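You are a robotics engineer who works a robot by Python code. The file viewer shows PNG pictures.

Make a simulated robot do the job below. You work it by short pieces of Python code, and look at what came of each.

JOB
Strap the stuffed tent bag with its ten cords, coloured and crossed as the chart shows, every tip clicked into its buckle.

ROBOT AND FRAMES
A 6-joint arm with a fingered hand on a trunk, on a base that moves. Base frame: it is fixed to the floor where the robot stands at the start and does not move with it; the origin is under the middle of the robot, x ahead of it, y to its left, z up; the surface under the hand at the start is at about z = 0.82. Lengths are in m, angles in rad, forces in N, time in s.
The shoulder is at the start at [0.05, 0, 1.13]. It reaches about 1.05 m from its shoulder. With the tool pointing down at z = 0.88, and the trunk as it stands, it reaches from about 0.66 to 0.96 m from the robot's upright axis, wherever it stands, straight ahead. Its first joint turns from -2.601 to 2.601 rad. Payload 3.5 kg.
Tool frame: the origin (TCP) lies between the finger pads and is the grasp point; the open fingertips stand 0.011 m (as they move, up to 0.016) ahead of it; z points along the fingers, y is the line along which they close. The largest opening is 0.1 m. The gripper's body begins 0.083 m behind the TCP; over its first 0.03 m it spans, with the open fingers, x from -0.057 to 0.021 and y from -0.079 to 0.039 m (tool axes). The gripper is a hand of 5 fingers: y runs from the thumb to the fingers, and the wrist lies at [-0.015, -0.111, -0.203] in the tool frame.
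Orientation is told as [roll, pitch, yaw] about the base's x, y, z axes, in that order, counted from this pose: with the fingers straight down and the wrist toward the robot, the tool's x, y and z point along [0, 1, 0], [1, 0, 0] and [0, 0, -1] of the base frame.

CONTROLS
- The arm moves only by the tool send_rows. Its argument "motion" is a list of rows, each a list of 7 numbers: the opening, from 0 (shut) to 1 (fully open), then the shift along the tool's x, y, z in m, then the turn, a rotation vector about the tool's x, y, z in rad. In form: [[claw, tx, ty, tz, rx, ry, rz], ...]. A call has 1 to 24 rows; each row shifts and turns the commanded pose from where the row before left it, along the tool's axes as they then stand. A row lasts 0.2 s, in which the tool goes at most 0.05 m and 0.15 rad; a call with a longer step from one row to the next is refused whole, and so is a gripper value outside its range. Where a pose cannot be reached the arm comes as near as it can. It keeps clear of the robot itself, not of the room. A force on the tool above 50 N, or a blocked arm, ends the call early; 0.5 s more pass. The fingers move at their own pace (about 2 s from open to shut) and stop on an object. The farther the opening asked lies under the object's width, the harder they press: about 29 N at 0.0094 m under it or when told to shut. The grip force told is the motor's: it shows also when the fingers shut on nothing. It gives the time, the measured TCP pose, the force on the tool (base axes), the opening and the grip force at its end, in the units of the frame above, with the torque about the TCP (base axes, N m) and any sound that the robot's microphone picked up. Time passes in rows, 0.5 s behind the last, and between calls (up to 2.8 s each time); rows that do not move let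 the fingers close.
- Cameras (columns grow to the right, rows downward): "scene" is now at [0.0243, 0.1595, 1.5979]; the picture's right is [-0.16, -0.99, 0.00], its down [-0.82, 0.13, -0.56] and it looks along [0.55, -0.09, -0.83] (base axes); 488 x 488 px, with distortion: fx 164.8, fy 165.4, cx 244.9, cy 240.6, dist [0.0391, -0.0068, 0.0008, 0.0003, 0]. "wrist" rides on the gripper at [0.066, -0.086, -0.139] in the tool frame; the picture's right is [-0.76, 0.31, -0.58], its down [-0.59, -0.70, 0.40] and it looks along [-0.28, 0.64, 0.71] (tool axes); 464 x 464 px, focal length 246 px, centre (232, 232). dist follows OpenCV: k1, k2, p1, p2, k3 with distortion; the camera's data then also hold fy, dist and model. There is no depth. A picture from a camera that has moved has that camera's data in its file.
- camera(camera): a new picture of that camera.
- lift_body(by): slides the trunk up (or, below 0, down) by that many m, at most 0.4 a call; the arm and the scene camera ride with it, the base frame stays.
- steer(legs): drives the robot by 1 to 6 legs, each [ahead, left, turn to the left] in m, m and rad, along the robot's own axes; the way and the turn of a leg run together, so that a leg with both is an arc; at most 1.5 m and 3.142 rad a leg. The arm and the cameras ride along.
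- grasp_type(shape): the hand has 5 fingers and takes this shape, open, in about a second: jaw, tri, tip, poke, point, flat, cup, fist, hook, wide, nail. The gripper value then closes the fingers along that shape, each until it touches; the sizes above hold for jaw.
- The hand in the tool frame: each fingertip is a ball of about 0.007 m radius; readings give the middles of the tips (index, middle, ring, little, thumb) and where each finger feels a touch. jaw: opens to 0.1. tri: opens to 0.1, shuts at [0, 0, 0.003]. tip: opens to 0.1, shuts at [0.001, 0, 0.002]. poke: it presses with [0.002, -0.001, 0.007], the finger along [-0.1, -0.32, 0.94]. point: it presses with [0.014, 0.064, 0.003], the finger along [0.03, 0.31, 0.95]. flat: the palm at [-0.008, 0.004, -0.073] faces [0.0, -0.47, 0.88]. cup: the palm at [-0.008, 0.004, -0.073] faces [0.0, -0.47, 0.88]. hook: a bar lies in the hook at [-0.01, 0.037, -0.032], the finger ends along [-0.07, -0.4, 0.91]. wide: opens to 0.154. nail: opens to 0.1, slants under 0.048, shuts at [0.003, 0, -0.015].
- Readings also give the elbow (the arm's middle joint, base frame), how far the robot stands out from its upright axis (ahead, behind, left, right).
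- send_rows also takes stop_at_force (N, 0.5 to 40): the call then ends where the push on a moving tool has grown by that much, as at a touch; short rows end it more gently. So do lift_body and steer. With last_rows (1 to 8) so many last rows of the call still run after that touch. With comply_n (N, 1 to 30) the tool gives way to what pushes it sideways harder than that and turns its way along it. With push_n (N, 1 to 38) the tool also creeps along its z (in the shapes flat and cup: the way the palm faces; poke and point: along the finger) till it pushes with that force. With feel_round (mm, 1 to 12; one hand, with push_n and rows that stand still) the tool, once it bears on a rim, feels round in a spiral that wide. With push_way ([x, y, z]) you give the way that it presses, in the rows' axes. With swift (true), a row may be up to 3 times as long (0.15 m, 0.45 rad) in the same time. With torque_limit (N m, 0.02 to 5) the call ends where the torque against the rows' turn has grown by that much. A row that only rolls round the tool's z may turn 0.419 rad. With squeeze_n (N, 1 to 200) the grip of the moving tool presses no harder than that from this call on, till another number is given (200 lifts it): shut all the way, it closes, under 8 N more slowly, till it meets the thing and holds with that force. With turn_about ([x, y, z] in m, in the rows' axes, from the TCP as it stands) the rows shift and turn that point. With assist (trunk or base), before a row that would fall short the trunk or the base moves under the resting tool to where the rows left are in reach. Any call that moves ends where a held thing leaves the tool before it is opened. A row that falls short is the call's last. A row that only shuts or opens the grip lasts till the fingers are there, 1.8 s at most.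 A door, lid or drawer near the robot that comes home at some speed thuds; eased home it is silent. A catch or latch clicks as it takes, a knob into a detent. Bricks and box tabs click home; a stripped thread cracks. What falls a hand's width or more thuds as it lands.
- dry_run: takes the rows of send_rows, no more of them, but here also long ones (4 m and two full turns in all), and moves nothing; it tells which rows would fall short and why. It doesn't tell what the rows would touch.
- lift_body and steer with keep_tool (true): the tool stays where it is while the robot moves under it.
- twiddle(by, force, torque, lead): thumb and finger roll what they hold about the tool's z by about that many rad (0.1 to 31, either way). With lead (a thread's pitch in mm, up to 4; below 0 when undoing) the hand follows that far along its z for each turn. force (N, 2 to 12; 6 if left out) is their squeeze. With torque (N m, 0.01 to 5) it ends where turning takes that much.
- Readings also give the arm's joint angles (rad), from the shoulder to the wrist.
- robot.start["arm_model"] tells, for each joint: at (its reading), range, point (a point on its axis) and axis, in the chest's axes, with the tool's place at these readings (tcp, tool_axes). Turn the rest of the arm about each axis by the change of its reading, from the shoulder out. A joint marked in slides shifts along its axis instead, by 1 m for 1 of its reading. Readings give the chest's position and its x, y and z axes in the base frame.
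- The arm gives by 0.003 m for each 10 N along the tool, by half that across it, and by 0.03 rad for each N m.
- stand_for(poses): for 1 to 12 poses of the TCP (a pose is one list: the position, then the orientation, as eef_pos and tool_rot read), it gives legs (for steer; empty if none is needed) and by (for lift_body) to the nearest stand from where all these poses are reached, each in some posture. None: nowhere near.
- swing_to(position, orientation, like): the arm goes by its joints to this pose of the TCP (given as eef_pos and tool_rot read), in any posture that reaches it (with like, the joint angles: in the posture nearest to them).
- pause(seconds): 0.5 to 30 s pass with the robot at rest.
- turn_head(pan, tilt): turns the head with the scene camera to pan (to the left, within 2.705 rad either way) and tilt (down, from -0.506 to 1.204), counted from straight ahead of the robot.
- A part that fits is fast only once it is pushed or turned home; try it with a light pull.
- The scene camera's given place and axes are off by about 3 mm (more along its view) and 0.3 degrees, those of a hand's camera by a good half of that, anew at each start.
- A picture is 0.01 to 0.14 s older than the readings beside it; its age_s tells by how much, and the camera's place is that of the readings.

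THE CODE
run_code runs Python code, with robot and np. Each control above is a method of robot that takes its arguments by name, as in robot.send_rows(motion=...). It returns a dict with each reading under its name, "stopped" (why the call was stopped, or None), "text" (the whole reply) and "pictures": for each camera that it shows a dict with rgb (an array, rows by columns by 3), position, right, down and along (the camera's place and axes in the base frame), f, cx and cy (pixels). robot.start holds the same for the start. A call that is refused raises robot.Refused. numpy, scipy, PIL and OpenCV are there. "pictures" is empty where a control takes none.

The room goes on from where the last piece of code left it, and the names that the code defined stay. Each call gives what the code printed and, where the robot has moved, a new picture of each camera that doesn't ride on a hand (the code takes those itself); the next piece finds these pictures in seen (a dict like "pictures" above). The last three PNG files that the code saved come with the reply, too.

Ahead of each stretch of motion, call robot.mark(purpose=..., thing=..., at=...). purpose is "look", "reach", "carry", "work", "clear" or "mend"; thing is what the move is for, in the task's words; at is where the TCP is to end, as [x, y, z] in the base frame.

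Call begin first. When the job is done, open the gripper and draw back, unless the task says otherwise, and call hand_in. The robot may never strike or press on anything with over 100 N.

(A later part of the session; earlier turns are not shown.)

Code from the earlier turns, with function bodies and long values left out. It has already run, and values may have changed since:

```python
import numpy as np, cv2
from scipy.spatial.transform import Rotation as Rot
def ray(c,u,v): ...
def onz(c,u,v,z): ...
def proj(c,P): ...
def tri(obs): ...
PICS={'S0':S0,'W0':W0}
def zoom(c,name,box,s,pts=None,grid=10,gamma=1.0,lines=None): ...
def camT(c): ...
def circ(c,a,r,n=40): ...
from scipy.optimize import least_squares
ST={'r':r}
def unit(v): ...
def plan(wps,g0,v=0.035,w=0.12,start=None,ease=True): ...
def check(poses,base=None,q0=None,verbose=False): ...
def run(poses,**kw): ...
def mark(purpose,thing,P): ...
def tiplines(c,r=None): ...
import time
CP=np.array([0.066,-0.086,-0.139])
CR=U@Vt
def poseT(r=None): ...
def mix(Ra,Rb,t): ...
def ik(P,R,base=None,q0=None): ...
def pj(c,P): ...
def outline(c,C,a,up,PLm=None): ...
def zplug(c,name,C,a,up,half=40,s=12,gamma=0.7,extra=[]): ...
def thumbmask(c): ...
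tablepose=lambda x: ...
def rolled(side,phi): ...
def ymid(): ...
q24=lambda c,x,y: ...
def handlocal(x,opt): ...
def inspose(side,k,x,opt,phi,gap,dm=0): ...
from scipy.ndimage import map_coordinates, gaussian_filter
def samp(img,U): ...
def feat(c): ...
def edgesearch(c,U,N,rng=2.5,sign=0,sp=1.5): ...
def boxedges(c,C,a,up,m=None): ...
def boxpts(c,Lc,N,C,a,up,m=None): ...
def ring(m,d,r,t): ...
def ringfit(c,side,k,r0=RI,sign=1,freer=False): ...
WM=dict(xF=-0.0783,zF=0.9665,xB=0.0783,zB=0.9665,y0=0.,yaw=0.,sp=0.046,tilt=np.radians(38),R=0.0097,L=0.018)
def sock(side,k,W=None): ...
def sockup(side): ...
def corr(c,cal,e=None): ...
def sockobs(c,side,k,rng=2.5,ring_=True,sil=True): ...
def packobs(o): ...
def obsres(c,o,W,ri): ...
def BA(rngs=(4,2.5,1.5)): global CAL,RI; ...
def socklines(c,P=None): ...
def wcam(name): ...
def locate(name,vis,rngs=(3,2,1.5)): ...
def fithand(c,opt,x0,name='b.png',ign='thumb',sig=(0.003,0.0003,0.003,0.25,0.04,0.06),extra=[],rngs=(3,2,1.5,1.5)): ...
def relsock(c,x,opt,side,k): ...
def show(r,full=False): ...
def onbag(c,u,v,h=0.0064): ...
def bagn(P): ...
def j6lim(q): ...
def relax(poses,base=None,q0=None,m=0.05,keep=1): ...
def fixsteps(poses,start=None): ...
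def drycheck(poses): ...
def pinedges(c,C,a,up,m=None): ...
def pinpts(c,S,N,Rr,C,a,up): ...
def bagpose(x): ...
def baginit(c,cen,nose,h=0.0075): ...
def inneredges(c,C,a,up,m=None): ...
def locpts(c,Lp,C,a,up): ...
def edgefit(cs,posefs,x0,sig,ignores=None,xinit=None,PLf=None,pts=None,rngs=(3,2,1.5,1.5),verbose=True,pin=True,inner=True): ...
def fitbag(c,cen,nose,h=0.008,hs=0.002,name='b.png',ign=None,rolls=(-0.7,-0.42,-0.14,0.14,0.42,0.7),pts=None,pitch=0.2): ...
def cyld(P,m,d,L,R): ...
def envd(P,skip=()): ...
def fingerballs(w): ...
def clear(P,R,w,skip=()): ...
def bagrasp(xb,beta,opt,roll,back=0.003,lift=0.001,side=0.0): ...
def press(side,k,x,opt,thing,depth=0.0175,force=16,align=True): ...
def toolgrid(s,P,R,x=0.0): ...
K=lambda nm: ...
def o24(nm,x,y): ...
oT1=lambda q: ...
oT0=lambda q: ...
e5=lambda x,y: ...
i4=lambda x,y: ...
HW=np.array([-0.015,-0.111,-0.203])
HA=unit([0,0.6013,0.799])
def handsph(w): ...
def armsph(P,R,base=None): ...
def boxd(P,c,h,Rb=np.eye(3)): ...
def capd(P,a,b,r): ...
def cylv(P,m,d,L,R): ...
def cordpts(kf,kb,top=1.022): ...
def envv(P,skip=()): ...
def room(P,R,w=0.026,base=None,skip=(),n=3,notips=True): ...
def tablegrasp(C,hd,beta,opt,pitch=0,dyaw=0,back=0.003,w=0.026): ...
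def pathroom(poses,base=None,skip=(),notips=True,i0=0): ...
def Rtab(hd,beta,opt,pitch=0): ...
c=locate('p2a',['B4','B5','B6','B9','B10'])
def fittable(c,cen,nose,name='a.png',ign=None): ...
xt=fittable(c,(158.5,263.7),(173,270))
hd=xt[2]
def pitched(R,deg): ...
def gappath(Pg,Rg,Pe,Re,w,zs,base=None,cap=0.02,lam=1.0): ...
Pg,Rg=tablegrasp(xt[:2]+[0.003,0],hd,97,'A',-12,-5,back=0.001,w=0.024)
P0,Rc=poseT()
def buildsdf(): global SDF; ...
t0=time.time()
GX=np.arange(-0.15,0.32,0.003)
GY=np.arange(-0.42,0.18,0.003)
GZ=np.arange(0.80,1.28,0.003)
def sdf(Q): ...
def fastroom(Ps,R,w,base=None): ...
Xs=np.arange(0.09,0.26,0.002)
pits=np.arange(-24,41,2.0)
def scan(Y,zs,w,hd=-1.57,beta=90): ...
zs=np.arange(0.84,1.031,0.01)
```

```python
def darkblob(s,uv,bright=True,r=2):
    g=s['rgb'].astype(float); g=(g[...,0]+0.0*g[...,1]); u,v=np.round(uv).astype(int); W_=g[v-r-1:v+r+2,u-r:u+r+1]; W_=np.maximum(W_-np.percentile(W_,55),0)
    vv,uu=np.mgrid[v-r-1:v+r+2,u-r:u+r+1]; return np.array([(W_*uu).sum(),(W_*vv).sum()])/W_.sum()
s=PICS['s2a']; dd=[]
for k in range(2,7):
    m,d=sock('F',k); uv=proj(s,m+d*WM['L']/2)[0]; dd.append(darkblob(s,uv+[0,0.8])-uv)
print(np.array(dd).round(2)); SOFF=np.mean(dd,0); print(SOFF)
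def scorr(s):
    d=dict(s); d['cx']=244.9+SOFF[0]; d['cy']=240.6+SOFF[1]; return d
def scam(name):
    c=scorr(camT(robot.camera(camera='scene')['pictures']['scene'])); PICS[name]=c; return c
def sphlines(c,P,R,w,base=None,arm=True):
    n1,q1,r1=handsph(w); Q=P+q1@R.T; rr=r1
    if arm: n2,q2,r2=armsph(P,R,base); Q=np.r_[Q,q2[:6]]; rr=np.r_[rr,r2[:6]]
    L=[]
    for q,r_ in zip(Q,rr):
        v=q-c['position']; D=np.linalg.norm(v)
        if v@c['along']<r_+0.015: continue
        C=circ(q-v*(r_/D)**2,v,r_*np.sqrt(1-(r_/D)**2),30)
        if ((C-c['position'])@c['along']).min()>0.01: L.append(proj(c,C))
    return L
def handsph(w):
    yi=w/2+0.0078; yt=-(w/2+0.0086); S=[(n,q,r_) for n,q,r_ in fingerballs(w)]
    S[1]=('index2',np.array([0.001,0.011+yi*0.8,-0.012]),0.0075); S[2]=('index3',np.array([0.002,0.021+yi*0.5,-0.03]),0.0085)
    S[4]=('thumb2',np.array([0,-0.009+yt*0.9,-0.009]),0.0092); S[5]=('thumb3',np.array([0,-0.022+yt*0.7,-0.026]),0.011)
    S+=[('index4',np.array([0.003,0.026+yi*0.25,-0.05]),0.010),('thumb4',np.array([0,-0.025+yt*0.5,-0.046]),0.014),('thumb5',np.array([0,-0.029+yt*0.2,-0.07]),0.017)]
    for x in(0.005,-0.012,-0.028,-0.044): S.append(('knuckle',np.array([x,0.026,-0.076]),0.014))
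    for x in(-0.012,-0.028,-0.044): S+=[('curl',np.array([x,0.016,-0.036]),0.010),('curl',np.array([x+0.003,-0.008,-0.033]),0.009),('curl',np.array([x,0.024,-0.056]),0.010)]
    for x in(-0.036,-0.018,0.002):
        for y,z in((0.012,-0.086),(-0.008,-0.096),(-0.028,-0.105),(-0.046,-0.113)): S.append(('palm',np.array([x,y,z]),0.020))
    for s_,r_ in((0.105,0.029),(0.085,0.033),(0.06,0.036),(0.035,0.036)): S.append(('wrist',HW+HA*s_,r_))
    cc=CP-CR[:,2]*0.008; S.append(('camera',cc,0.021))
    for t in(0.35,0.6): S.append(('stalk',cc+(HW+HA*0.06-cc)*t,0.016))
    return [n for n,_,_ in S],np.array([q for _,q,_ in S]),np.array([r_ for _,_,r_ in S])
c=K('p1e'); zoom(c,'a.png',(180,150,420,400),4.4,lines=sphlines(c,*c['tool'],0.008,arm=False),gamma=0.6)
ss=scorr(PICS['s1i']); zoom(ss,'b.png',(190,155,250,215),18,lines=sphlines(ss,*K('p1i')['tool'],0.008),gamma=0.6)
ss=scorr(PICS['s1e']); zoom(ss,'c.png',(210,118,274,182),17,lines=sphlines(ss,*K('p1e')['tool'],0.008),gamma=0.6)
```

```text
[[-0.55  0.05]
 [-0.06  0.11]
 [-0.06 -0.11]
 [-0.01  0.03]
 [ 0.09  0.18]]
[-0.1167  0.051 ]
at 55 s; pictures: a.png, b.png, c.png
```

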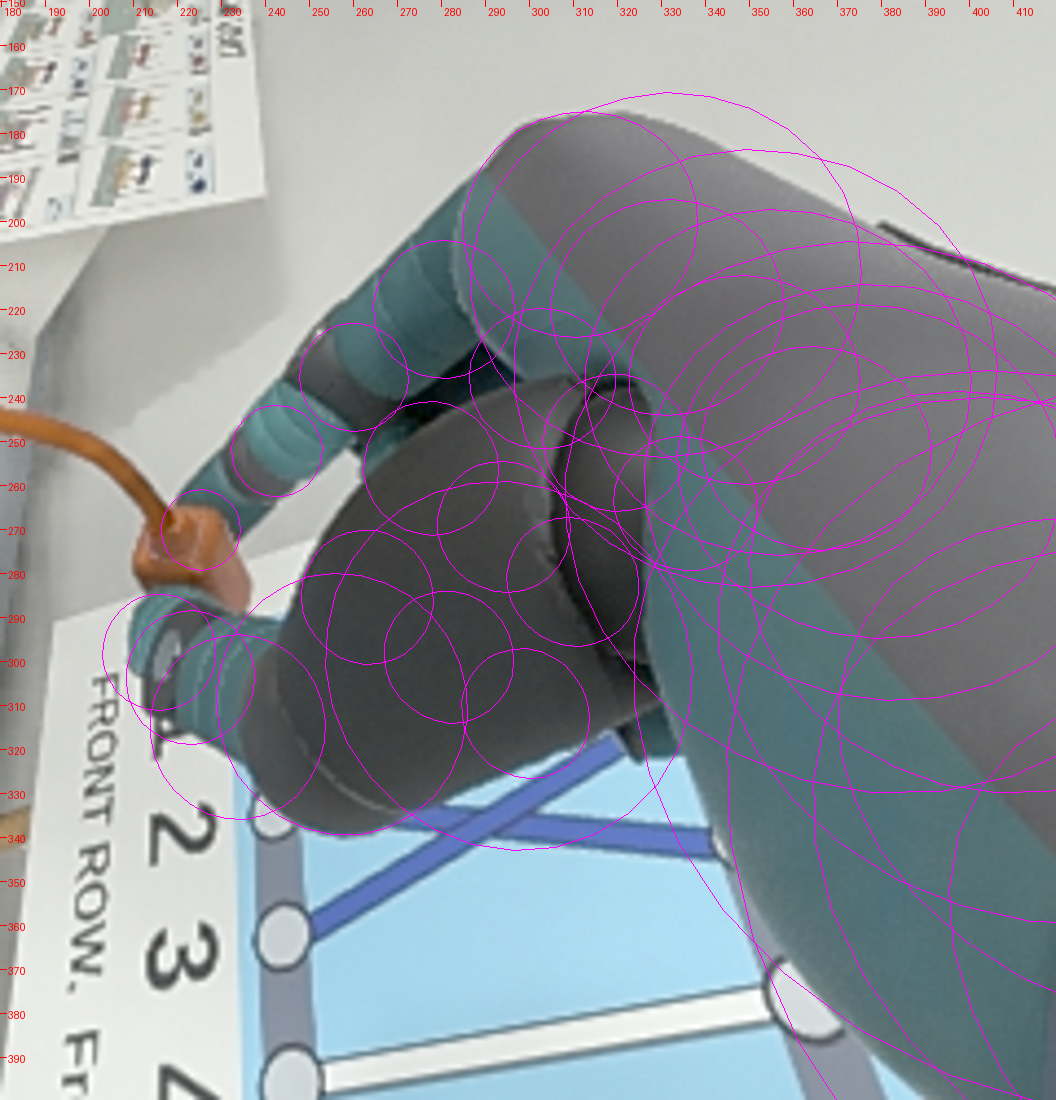

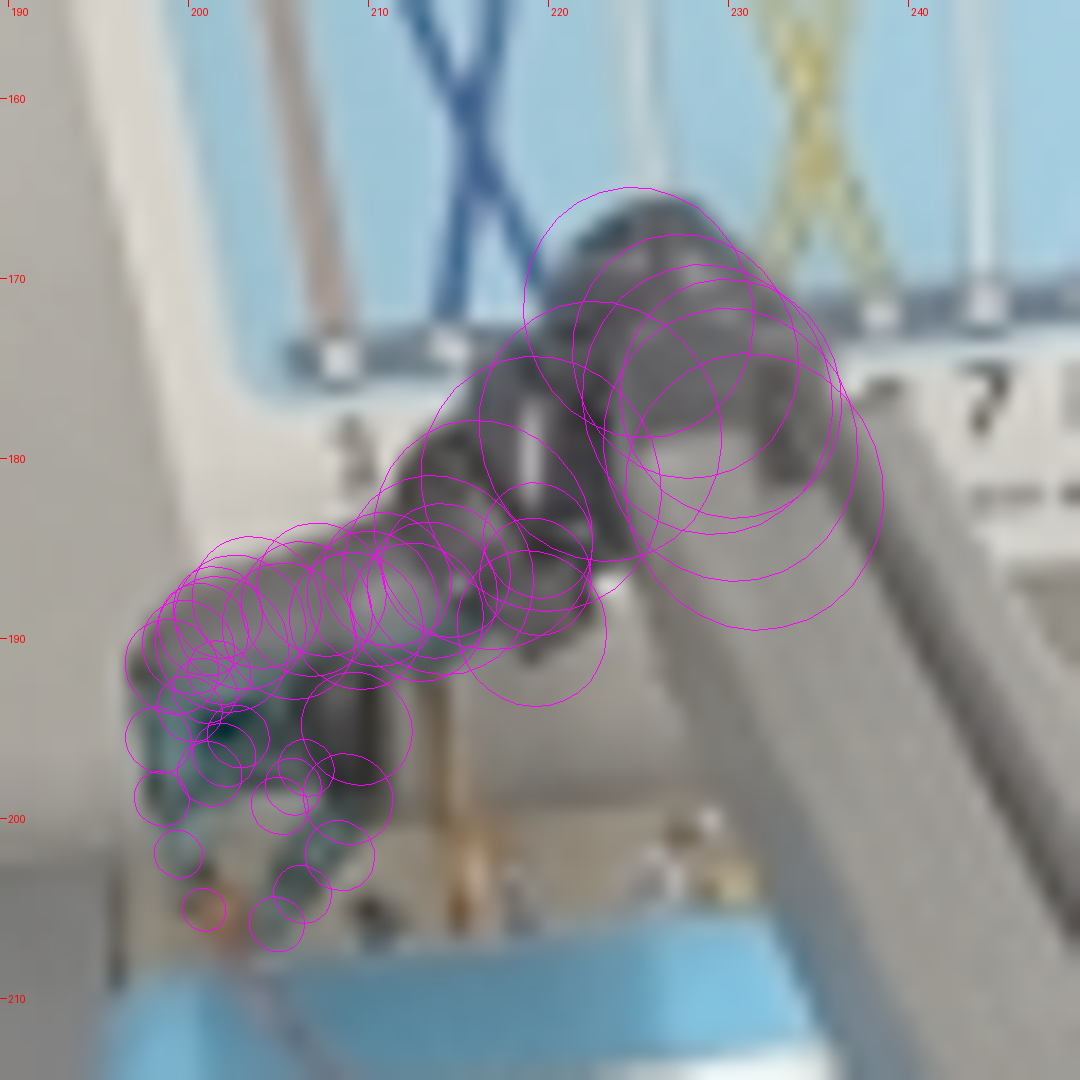

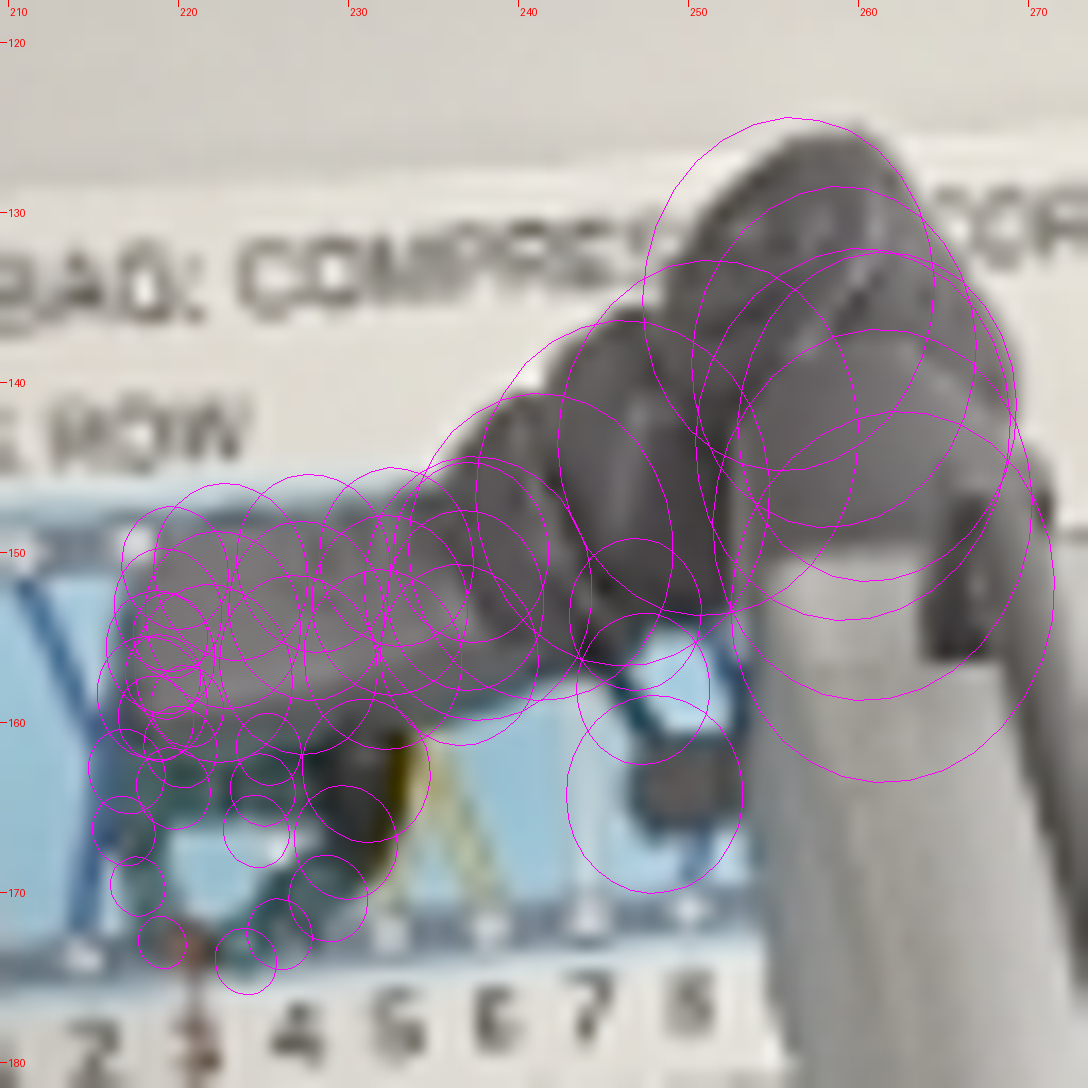

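```python
_hs=handsph
def handsph(w):
    n,q,r_=_hs(w); yt=-(w/2+0.0086)
    i=n.index('thumb5'); q[i]=[0,-0.0265+yt*0.2,-0.07]; r_[i]=0.016
    i=n.index('thumb3'); q[i]=[0,-0.020+yt*0.7,-0.026]; r_[i]=0.0105
    i=n.index('camera'); q[i]=CP-CR[:,2]*0.011; r_[i]=0.018
    return n,q,r_
def gapdp(Pg,pg,Pe,pe,Rfun,Yfun,wfun,dz=0.01,cap=0.012,pmax=26,base=None):
    n=int(round((Pe[2]-Pg[2])/dz)); zs=np.linspace(Pg[2],Pe[2],n+1)
    Xs=np.arange(0.09,0.275,0.001); pits=np.arange(-16,pmax+1,2.0); C=np.zeros((n+1,len(pits),len(Xs)))
    for i,z in enumerate(zs):
        for j,p_ in enumerate(pits):
            d=fastroom(np.stack([Xs,np.full(len(Xs),Yfun(z)),np.full(len(Xs),z)],1),Rfun(z,p_),wfun(z),base); C[i,j]=(np.maximum(cap-d,0)*1000)**2
    V=np.full(C[0].shape,1e9); V[np.argmin(abs(pits-pg)),np.argmin(abs(Xs-Pg[0]))]=0; BK=[]
    for i in range(1,n+1):
        best=np.full(V.shape,1e18); arg=np.zeros(V.shape+(2,),int); Vp=np.pad(V,((3,3),(22,22)),constant_values=1e18)
        for dj in range(-3,4):
            for dk in range(-22,23):
                if i==1 and (abs(dk)>2): continue
                cand=Vp[3+dj:3+dj+V.shape[0],22+dk:22+dk+V.shape[1]]+2.0*dj*dj+0.06*dk*dk; m=cand<best; best[m]=cand[m]; arg[m]=(dj,dk)
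        V=best+C[i]; BK.append(arg)
    j,k=np.argmin(abs(pits-pe)),np.argmin(abs(Xs-Pe[0])); path=[(j,k)]
    for arg in BK[::-1]: dj,dk=arg[j,k]; j+=dj;k+=dk; path.append((j,k))
    path=path[::-1]; pp=np.array([pits[j] for j,k in path]); xx=np.array([Xs[k] for j,k in path])
    ps=pp.copy(); ps[1:-1]=(pp[:-2]+2*pp[1:-1]+pp[2:])/4; xx=xx+(ps-pp)*0.0014
    out=[(np.array([x,Yfun(z),z]),Rfun(z,p_),wfun(z)*10) for x,z,p_ in zip(xx,zs,ps)]
    for (P,R,g),p_ in zip(out,ps): print(P.round(3),p_,round(g,2),room(P,R,g/10,base,n=2))
    return out
Pg,Rg=tablegrasp(xt[:2]+[0.002,0],hd,94,'A',-11,-5,back=0.001,w=0.024); print(Pg,room(Pg,Rg,0.025))
sm=lambda z,a,b:float(np.clip((z-a)/(b-a),0,1))
hg=hd-np.radians(5)
Rfun=lambda z,p_:Rtab(hg+(-1.57-hg)*sm(z,0.85,0.90),94-4*sm(z,0.85,0.90),'A',p_)
Yfun=lambda z:Pg[1]+(-0.045-Pg[1])*sm(z,0.852,0.905)
wfun=lambda z:0.025-0.013*sm(z,0.86,0.895)
GP=gapdp(Pg,-11,P0,-8,Rfun,Yfun,wfun)
```

```text
[ 0.1609 -0.019   0.8357] [(0.01, 'wrist', 'B6'), (0.012, 'camera', 'B5'), (0.016, 'wrist', 'chart')]
[ 0.161 -0.019  0.836] -12.0 0.25 [(0.012, 'wrist', 'B6'), (0.013, 'wrist', 'chart')]
[ 0.16  -0.019  0.846] -10.0 0.25 [(0.012, 'wrist', 'B6'), (0.016, 'wrist', 'chart')]
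[ 0.159 -0.021  0.855] -8.0 0.25 [(0.012, 'wrist', 'B6'), (0.017, 'palm', 'B6')]
[ 0.158 -0.025  0.865] -6.0 0.23 [(0.012, 'wrist', 'B7'), (0.016, 'palm', 'B7')]
[ 0.156 -0.03   0.875] -4.0 0.19 [(0.013, 'wrist', 'B7'), (0.016, 'palm', 'B7')]
[ 0.155 -0.035  0.885] -1.5 0.16 [(0.012, 'wrist', 'B7'), (0.015, 'palm', 'B7')]
[ 0.152 -0.04   0.894] 2.0 0.12 [(0.011, 'wrist', 'B7'), (0.012, 'palm', 'chart')]
[ 0.146 -0.045  0.904] 6.0 0.12 [(0.009, 'thumb5', 'B6'), (0.009, 'palm', 'chart')]
[ 0.147 -0.045  0.914] 10.0 0.12 [(0.007, 'thumb4', 'B6'), (0.007, 'knuckle', 'chart')]
[ 0.145 -0.045  0.924] 13.0 0.12 [(0.004, 'thumb4', 'B6'), (0.004, 'knuckle', 'chart')]
[ 0.142 -0.045  0.933] 13.5 0.12 [(0.005, 'knuckle', 'chart'), (0.005, 'thumb4', 'B6')]
[ 0.139 -0.045  0.943] 12.0 0.12 [(0.008, 'index4', 'chart'), (0.008, 'thumb3', 'B6')]
[ 0.131 -0.045  0.953] 10.0 0.12 [(0.008, 'thumb3', 'B6'), (0.008, 'index4', 'chart')]
[ 0.127 -0.045  0.963] 8.0 0.12 [(0.01, 'index4', 'chart'), (0.01, 'thumb3', 'B6')]
[ 0.123 -0.045  0.973] 5.5 0.12 [(0.013, 'index3', 'chart'), (0.014, 'thumb2', 'B6')]
[ 0.122 -0.045  0.982] 2.5 0.12 [(0.012, 'index3', 'chart'), (0.015, 'index4', 'chart')]
[ 0.118 -0.045  0.992] 0.0 0.12 [(0.017, 'index3', 'chart'), (0.019, 'index4', 'chart')]
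[ 0.115 -0.045  1.002] -2.0 0.12 [(0.021, 'index3', 'chart'), (0.023, 'index4', 'chart')]
[ 0.113 -0.045  1.012] -4.0 0.12 [(0.024, 'index3', 'chart'), (0.025, 'index4', 'chart')]
[ 0.111 -0.045  1.021] -6.0 0.12 [(0.028, 'index3', 'chart'), (0.028, 'index4', 'chart')]
[ 0.109 -0.045  1.031] -8.0 0.12 [(0.031, 'index4', 'chart'), (0.031, 'index3', 'chart')]
at 55 s; pictures: none, as the robot has not moved
```

```python
c=PICS['p2a']
for uv in((30,55),(140,147),(240,228)):
    U=np.array([uv],float); N=unit([0.64,-0.77])[None]; off,st=edgesearch(c,U,N,6); o,d=ray(c,*(U+N*off[0])[0]); t=(1.012-o[2])/d[2]; print('edge at z=1.012',(o+d*t).round(4),st.round(1))
poses=GP[::-1][1:-2]
if drycheck(poses):
    mark('reach','blue cord behind the bag',Pg)
    run(poses,stop_at_force=3)
    c=wcam('p2b'); s=scam('s2b')
    zoom(c,'a.png',(0,0,464,464),2.4,grid=20,lines=outline(c,*tablepose(xt)),gamma=0.7)
    zoom(s,'b.png',(205,160,285,240),12,gamma=0.8)
```

```text
edge at z=1.012 [0.1692 0.1571 1.012 ] [1.8]
edge at z=1.012 [0.1692 0.0692 1.012 ] [2.7]
edge at z=1.012 [ 0.1694 -0.0361  1.012 ] [1.8]
rows 18 bad [] slide 0.163 0.265 J6 -1.07 -0.53 J5 -0.09 0.06 J7 -0.0 0.12
every row is in reach
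t 65.8 P [ 0.16   -0.0203  0.8572] z [-0.14  0.05 -0.99] y [ 0.99  0.06 -0.14] F(T) [ 0.7 -0.  -0.3] w 0.0301 gf 0.0 q [-0.05, 1.39, 0.0, 0.27, 0.06, -0.88, 0.0]
p2b camTCP [ 0.1597 -0.0216  0.856 ] minus reading [-0.0003 -0.0013 -0.0012] [ 0.0012 -0.0009 -0.0016]
at 66 s; pictures: scene, a.png, b.png
```

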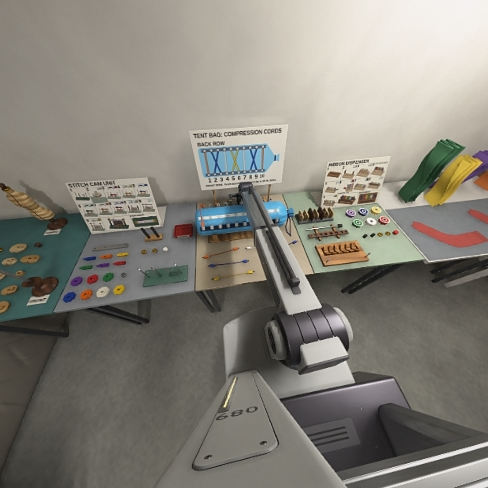

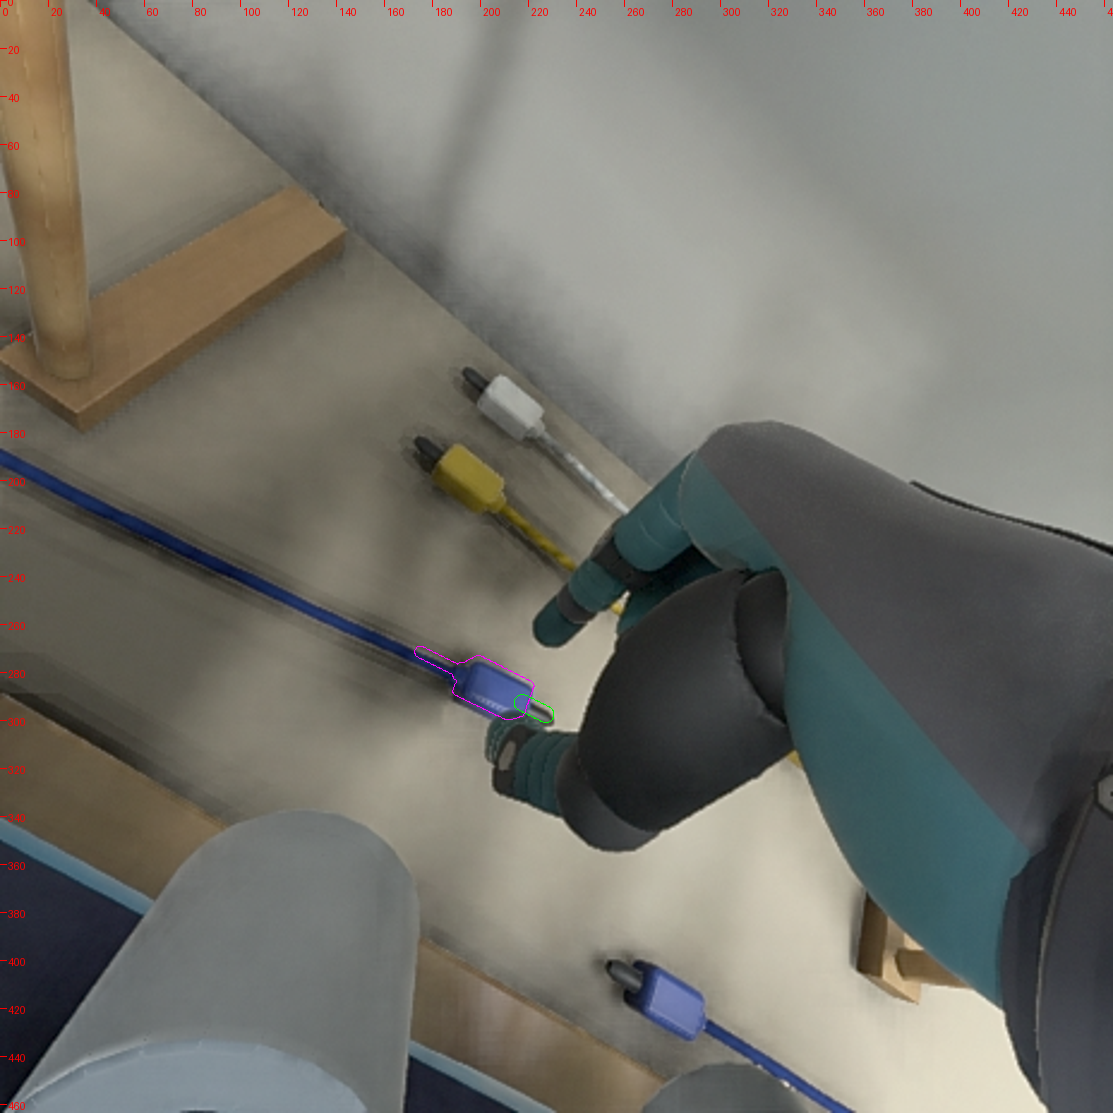

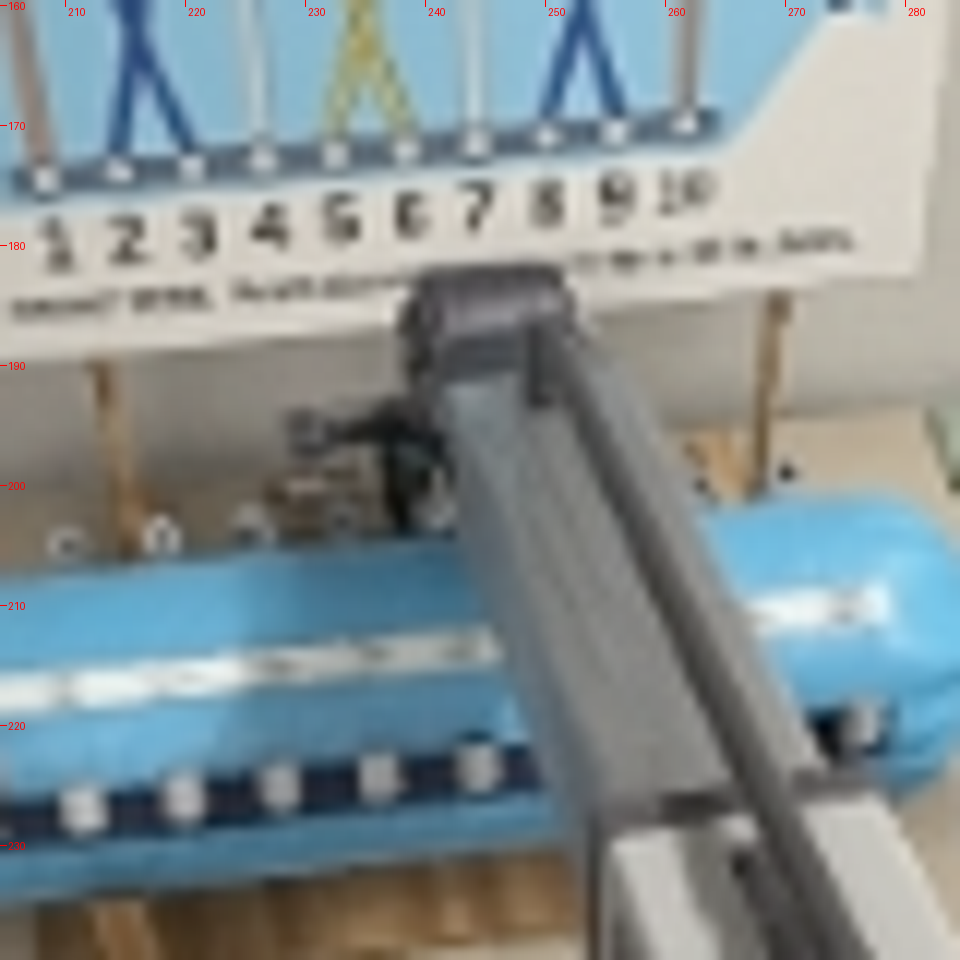

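```python
c=PICS['p2b']; print(ST['r']['fingertips'])
x=edgefit(c,tablepose,xt,[0.003,0.003,0.05],thumbmask(c))
print('dL',fittable(c,(279.5,417),(252.5,402),None))
Pg,Rg=tablegrasp(x[:2]+[0.001,0],x[2],94,'A',-10,-5,back=0.001,w=0.024); print(Pg,room(Pg,Rg,0.025))
def descend(Pg,Rg,g,extra=0.005,force=3,v=0.005):
    poses=plan([(Pg+[0,0,0.003],Rg,g)],ST['g'],v=v,w=0.04,ease=False)+[(Pg+[0,0,0.003-0.001*i],Rg,g) for i in range(1,int(round(extra*1000))+4)]
    check(poses); return run(poses,stop_at_force=force)
descend(Pg,Rg,0.24,extra=0.006)
print(ST['r']['fingertips'])
c=wcam('p2c'); print('plug in tool',c['tool'][1].T@(tablepose(x)[0]-c['tool'][0]))
zplug(c,'a.png',*tablepose(x),extra=tiplines(c))
```

```text
[[-0.0001, 0.0192, 0.0033], [-0.0086, -0.0119, -0.032], [-0.0247, -0.0164, -0.0404], [-0.0325, -0.016, -0.0493], [-0.0002, -0.0203, 0.0022]]
efit [ 0.1568 -0.0203 -1.4009] +- [0.0001 0.0002 0.0075] cost 4.3 n 50
efit [ 0.1067 -0.1207  1.5348] +- [0.0001 0.0001 0.0062] cost 19.4 n 75
dL [ 0.1067 -0.1207  1.5348]
[ 0.1582 -0.0199  0.8354] [(0.005, 'wrist', 'B7'), (0.008, 'camera', 'B5'), (0.014, 'stalk', 'B6')]
rows 13 bad [] slide 0.267 0.276 J6 -0.9 -0.88 J5 0.06 0.08 J7 -0.03 -0.01
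  >> touch: [[0.0025, 0.0239, 0.0106], -, -, -, -]
  >> stopped in row 11: the force on the tool changed by as much as was asked; the commanded pose now lies on the row's line, as far along as the tool got
t 68.6 P [ 0.1578 -0.0189  0.8343] z [-0.18  0.06 -0.98] y [ 0.98  0.09 -0.17] F(T) [ 0.4 -0.   0.9] w 0.0235 gf 0.0 q [-0.04, 1.36, 0.0, 0.28, 0.09, -0.89, -0.04]
[[-0.0002, 0.019, 0.004], [-0.0086, -0.0119, -0.032], [-0.0235, -0.0167, -0.0409], [-0.0325, -0.016, -0.0493], [-0.0006, -0.0199, 0.0034]]
p2c camTCP [ 0.1581 -0.0196  0.8347] minus reading [ 0.0003 -0.0007  0.0004] [ 0.003  -0.0003 -0.0016]
plug in tool [-0.0012  0.0001  0.0083]
at 69 s; pictures: scene, a.png
```

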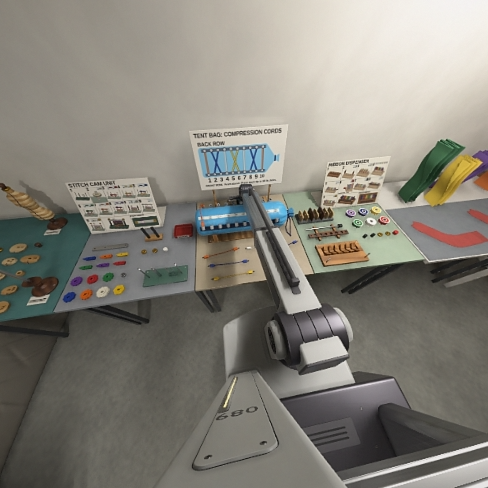

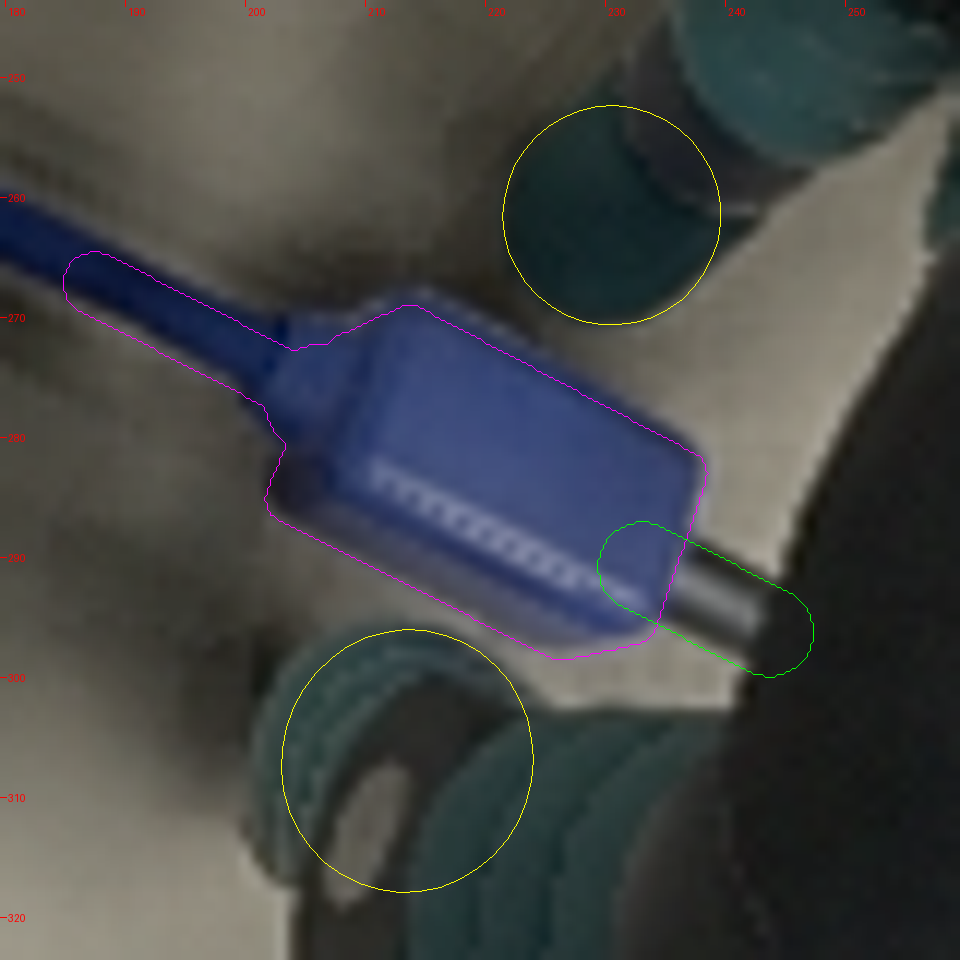

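```python
def closeon(sink=0.0,dirn=(0,0,-1),n=8):
    P0,Rc=poseT(); poses=[(P0+np.array(dirn)*sink*min(1,(i+1)/3),Rc,0) for i in range(n)]
    r=run(poses); print(r['fingertips']); return r
closeon(0.0016)
c=wcam('p2d')
XH=fithand(c,'A',[-0.0012,0.002,0.007,np.radians(94),0,0],sig=(0.003,0.0003,0.003,0.15,0.08,0.2))
```

```text
>> mean force: [-0.41, -0.06, 0.87]
  >> touch: [[0.0012, 0.0078, 0.0024], -, -, -, [0.0, -0.0062, 0.0017]]
t 71.5 P [ 0.1575 -0.0187  0.8324] z [-0.18  0.06 -0.98] y [ 0.98  0.09 -0.17] F(T) [-0.2 -0.8  1.9] w 0.0074 gf 29.3 q [-0.04, 1.36, 0.0, 0.28, 0.09, -0.89, -0.04]
[[0.0009, 0.0125, 0.0039], [-0.0076, -0.0147, -0.0476], [-0.0236, -0.0194, -0.055], [-0.0323, -0.0166, -0.0633], [-0.0012, -0.0097, 0.0023]]
p2d camTCP [ 0.1583 -0.0181  0.8333] minus reading [0.0007 0.0006 0.0009] [ 0.0043  0.0004 -0.0014]
efit [-0.0004  0.0008  0.0048  1.6725  0.0897  0.0811] +- [0.0003 0.0003 0.0005 0.0593 0.0349 0.082 ] cost 6.8 n 35
angles [95.8252  5.1384  4.6458] nose(tool) [-0.0237  0.0029  0.0024]
at 71 s; pictures: scene, b.png
```

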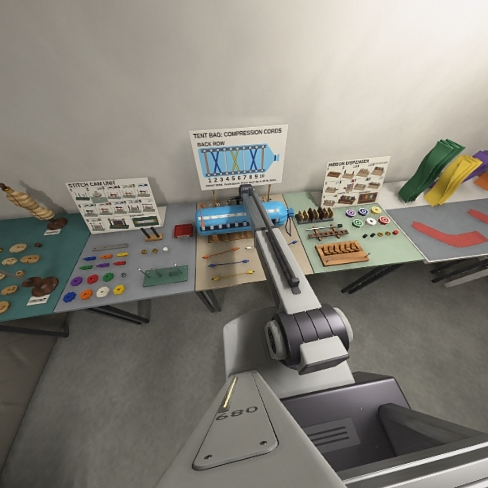

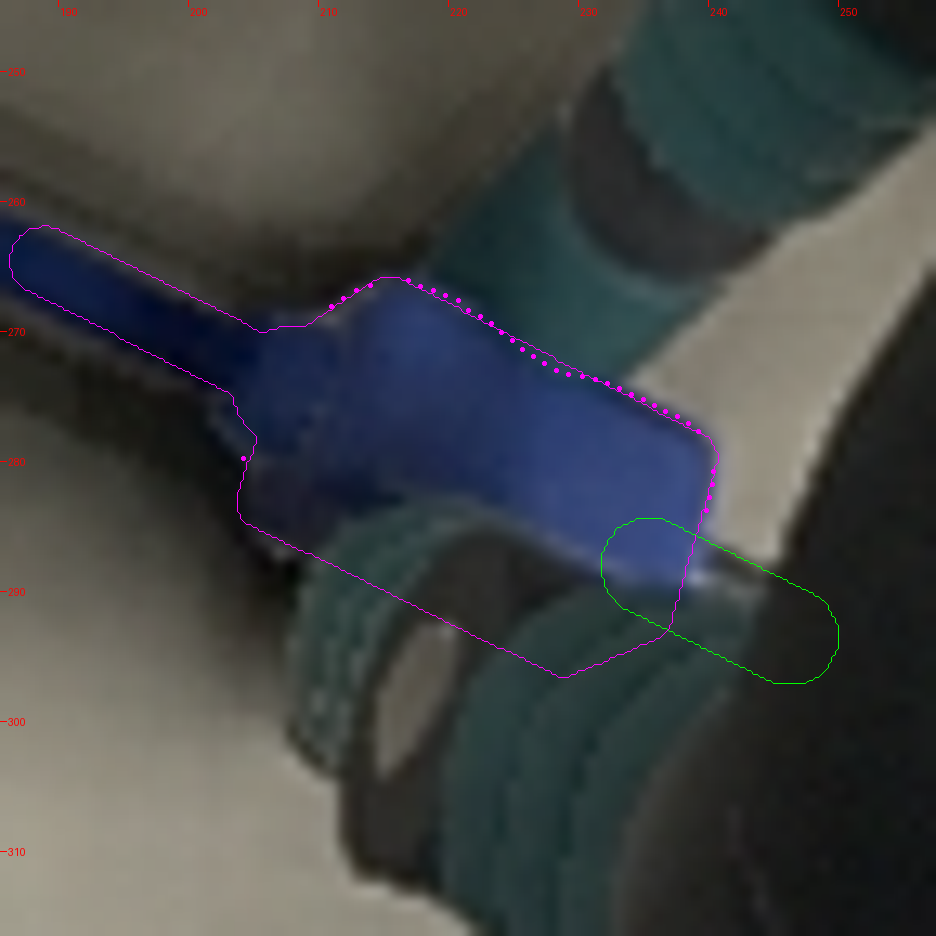

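```python
def exitgap(GP,thing,top,force=3):
    poses=[(P,R,0) for P,R,g in GP[1:] if P[2]<0.995]
    P0,Rc=poseT(); d0=P0-GP[0][0]; poses=[(P+d0*max(0,1-(i+1)/3),R,g) for i,(P,R,g) in enumerate(poses)]
    if not drycheck(poses): return None
    mark('carry',thing,top); return run(poses,stop_at_force=force)
r=exitgap(GP,'blue cord',[0.12,-0.045,1.19])
if not r['stopped']:
    P0,Rc=poseT(); R0t=Rtab(-1.57,90,'A',0)
    poses=plan([([0.118,-0.045,1.05],R0t,0),([0.122,-0.04,1.19],Rtab(-1.57-0.35,90,'A',0),0)],0,v=0.025); pathroom(poses)
    if drycheck(poses):
        run(poses); c=wcam('p2e'); s=scam('s2e')
        XH=fithand(c,'A',XH,sig=(0.003,0.0003,0.003,0.15,0.08,0.2))
        zoom(c,'a.png',(0,0,464,464),2.4,grid=20,gamma=0.8); zoom(s,'c.png',(185,120,305,250),8,gamma=0.8)
```

```text
rows 16 bad [] slide 0.163 0.273 J6 -0.9 -0.53 J5 -0.09 0.07 J7 -0.01 0.12
every row is in reach
  >> touch: [[0.0014, 0.0083, 0.0031], -, -, -, [0.0026, -0.0063, 0.0021]]
t 78.9 P [ 0.118  -0.0443  0.991 ] z [-0. -0. -1.] y [ 1. -0. -0.] F(T) [0.3 0.1 0. ] w 0.0066 gf 29.3 q [-0.04, 1.55, 0.0, 0.18, -0.04, -0.91, 0.08]
room [((0.02, 'index3', 'chart'), 0), ((0.027, 'index3', 'chart'), 1), ((0.034, 'index3', 'chart'), 2)]
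rows 9 bad [] slide 0.179 0.213 J6 -1.26 -0.92 J5 -0.29 -0.04 J7 0.07 0.48
every row is in reach
  >> touch: [[-0.0011, 0.0077, 0.0027], -, -, -, [-0.0023, -0.0063, 0.0024]]
t 81.5 P [ 0.1213 -0.038   1.1895] z [ 0. -0. -1.] y [ 0.94 -0.34  0.  ] F(T) [ 1.1 -0.6  0.7] w 0.006 gf 29.2 q [-0.11, 1.84, 0.0, 0.22, -0.29, -1.26, 0.48]
p2e camTCP [ 0.1204 -0.0388  1.1898] minus reading [-0.0009 -0.0008  0.0003] [0.0001 0.0013 0.0001]
efit [-0.0023  0.0008  0.0054  1.7265  0.2664  0.0466] +- [0.0003 0.0003 0.0005 0.0705 0.0312 0.0612] cost 11.5 n 38
angles [98.9224 15.2641  2.6687] nose(tool) [-0.0247  0.0069  0.0017]
at 82 s; pictures: scene, b.png, a.png, c.png
```

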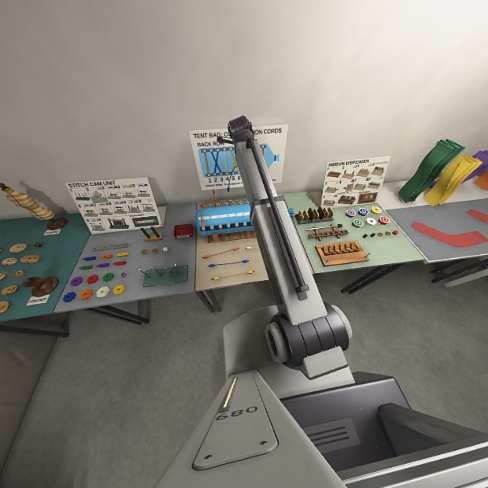

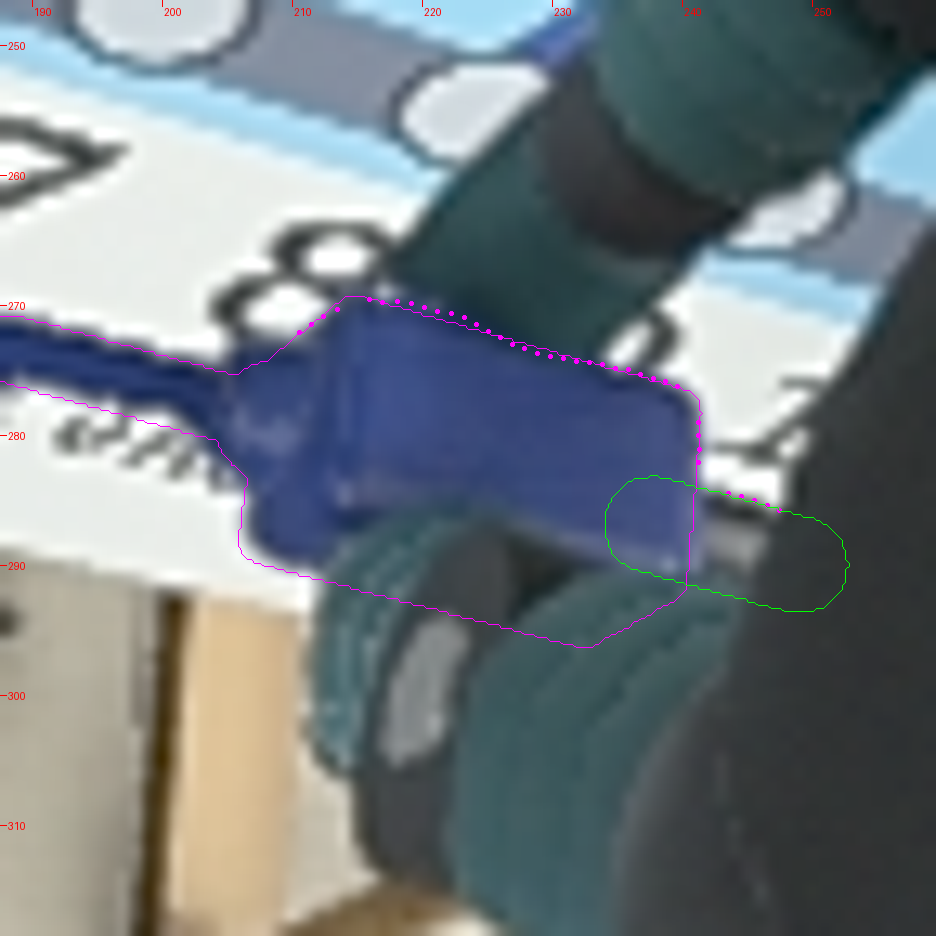

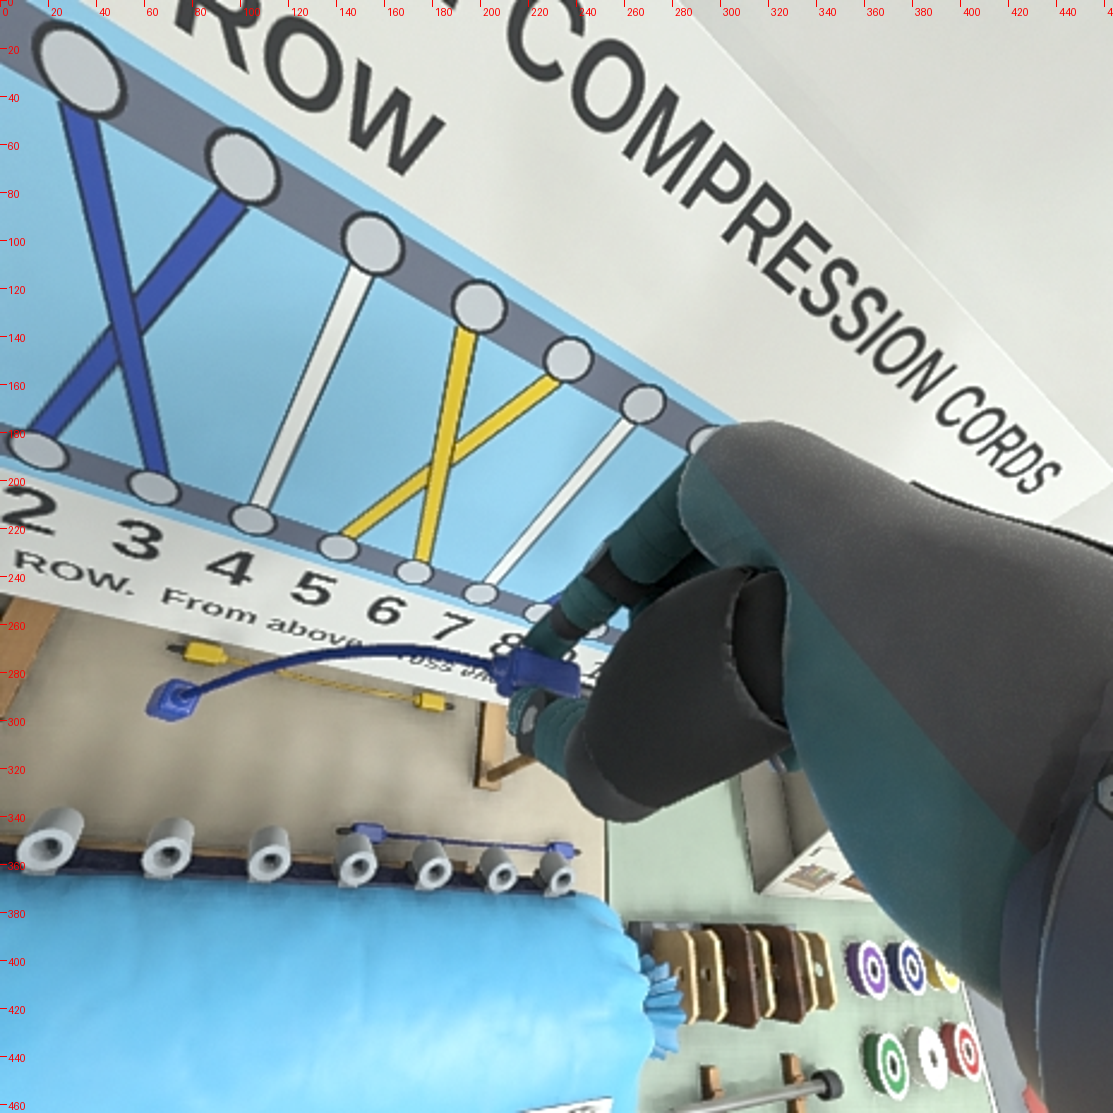

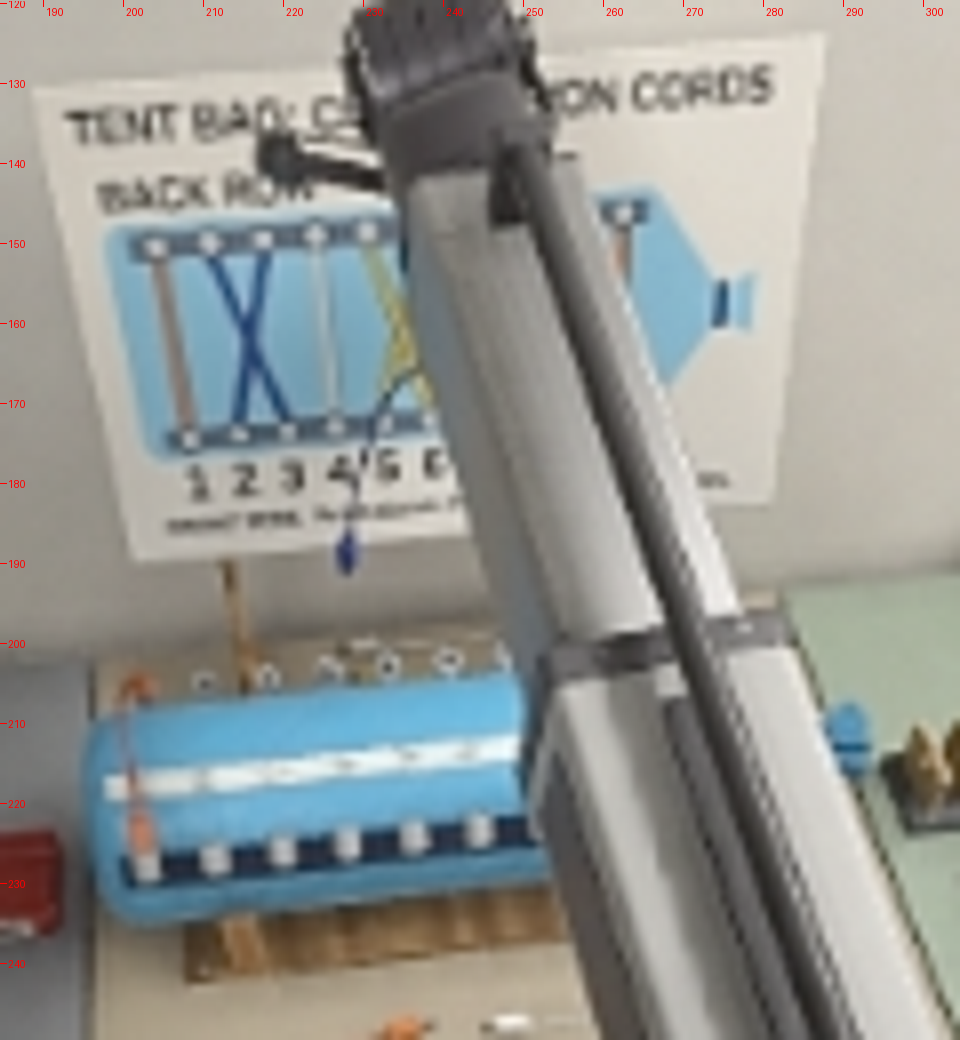

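```python
c=locate('p2e',['B4','B5','B6','B7','B8','B9']); s=PICS['s2e']
ft,e_=tri([(c,72,291),(s,228,188.6)]); print('free',ft,e_,ft-c['tool'][0])
SIGH=(0.003,0.0003,0.003,0.2,0.2,0.15)
XH=fithand(c,'A',XH,sig=SIGH); print(ST['r']['fingertips'])
mF,dF=sock('F',2)
for phi in(-20,-10,0,10,20):
    Pi,Ri=inspose('F',2,XH,'A',phi,0.005); q,ok=ik(Pi,Ri); q2,ok2=ik(Pi+dF*0.022,Ri)
    print(phi,rolled('F',phi).round(2),'z',Ri[:,2].round(2),q.round(2),ok,ok2,room(Pi+dF*0.017,Ri,0.008,n=3))
```

```text
locate [ 0.0007 -0.0002  0.0002 -0.0003 -0.001  -0.0004] n 317 med 0.34
free [0.1331 0.0439 1.035 ] [0.0004369520502160808, 0.0004369520502160795] [ 0.0119  0.0831 -0.1551]
efit [-0.0022  0.0007  0.0052  1.6388  0.306   0.0443] +- [0.0003 0.0003 0.0005 0.048  0.02   0.041 ] cost 5.8 n 38
angles [93.8948 17.531   2.5368] nose(tool) [-0.0246  0.0078  0.0035]
[[0.001, 0.0116, 0.0031], [-0.0081, -0.0152, -0.0492], [-0.0236, -0.0194, -0.055], [-0.0323, -0.0166, -0.0633], [-0.003, -0.0098, 0.0023]]
-20 [-0.77 -0.34  0.53] z [ 0.81  0.36 -0.47] [-0.61  1.42  0.    0.02 -0.82 -1.    2.94] True True [(0.004, 'index', 'bag'), (0.004, 'index', 'F2'), (0.008, 'index3', 'F3')]
-10 [-0.81 -0.17  0.56] z [ 0.85  0.2  -0.5 ] [-0.67  1.42  0.    0.05 -0.92 -1.2   3.04] False False [(0.004, 'index', 'F2'), (0.005, 'index', 'bag'), (0.009, 'thumb', 'F2')]
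0 [-0.82 -0.    0.57] z [ 0.86  0.02 -0.51] [-0.71  1.41  0.    0.08 -0.98 -1.39  3.1 ] False False [(0.004, 'index', 'F2'), (0.007, 'index', 'bag'), (0.009, 'thumb', 'bag')]
10 [-0.81  0.17  0.56] z [ 0.85 -0.15 -0.5 ] [-0.73  1.4   0.    0.12 -1.03 -1.57  3.15] False False [(0.004, 'index', 'F2'), (0.006, 'thumb', 'bag'), (0.009, 'index', 'bag')]
20 [-0.77  0.34  0.53] z [ 0.82 -0.32 -0.48] [-0.74  1.39  0.    0.16 -1.07 -1.74  3.19] False False [(0.004, 'thumb', 'bag'), (0.004, 'index', 'F2'), (0.005, 'thumb3', 'plugF1')]
at 82 s; pictures: b.png
```

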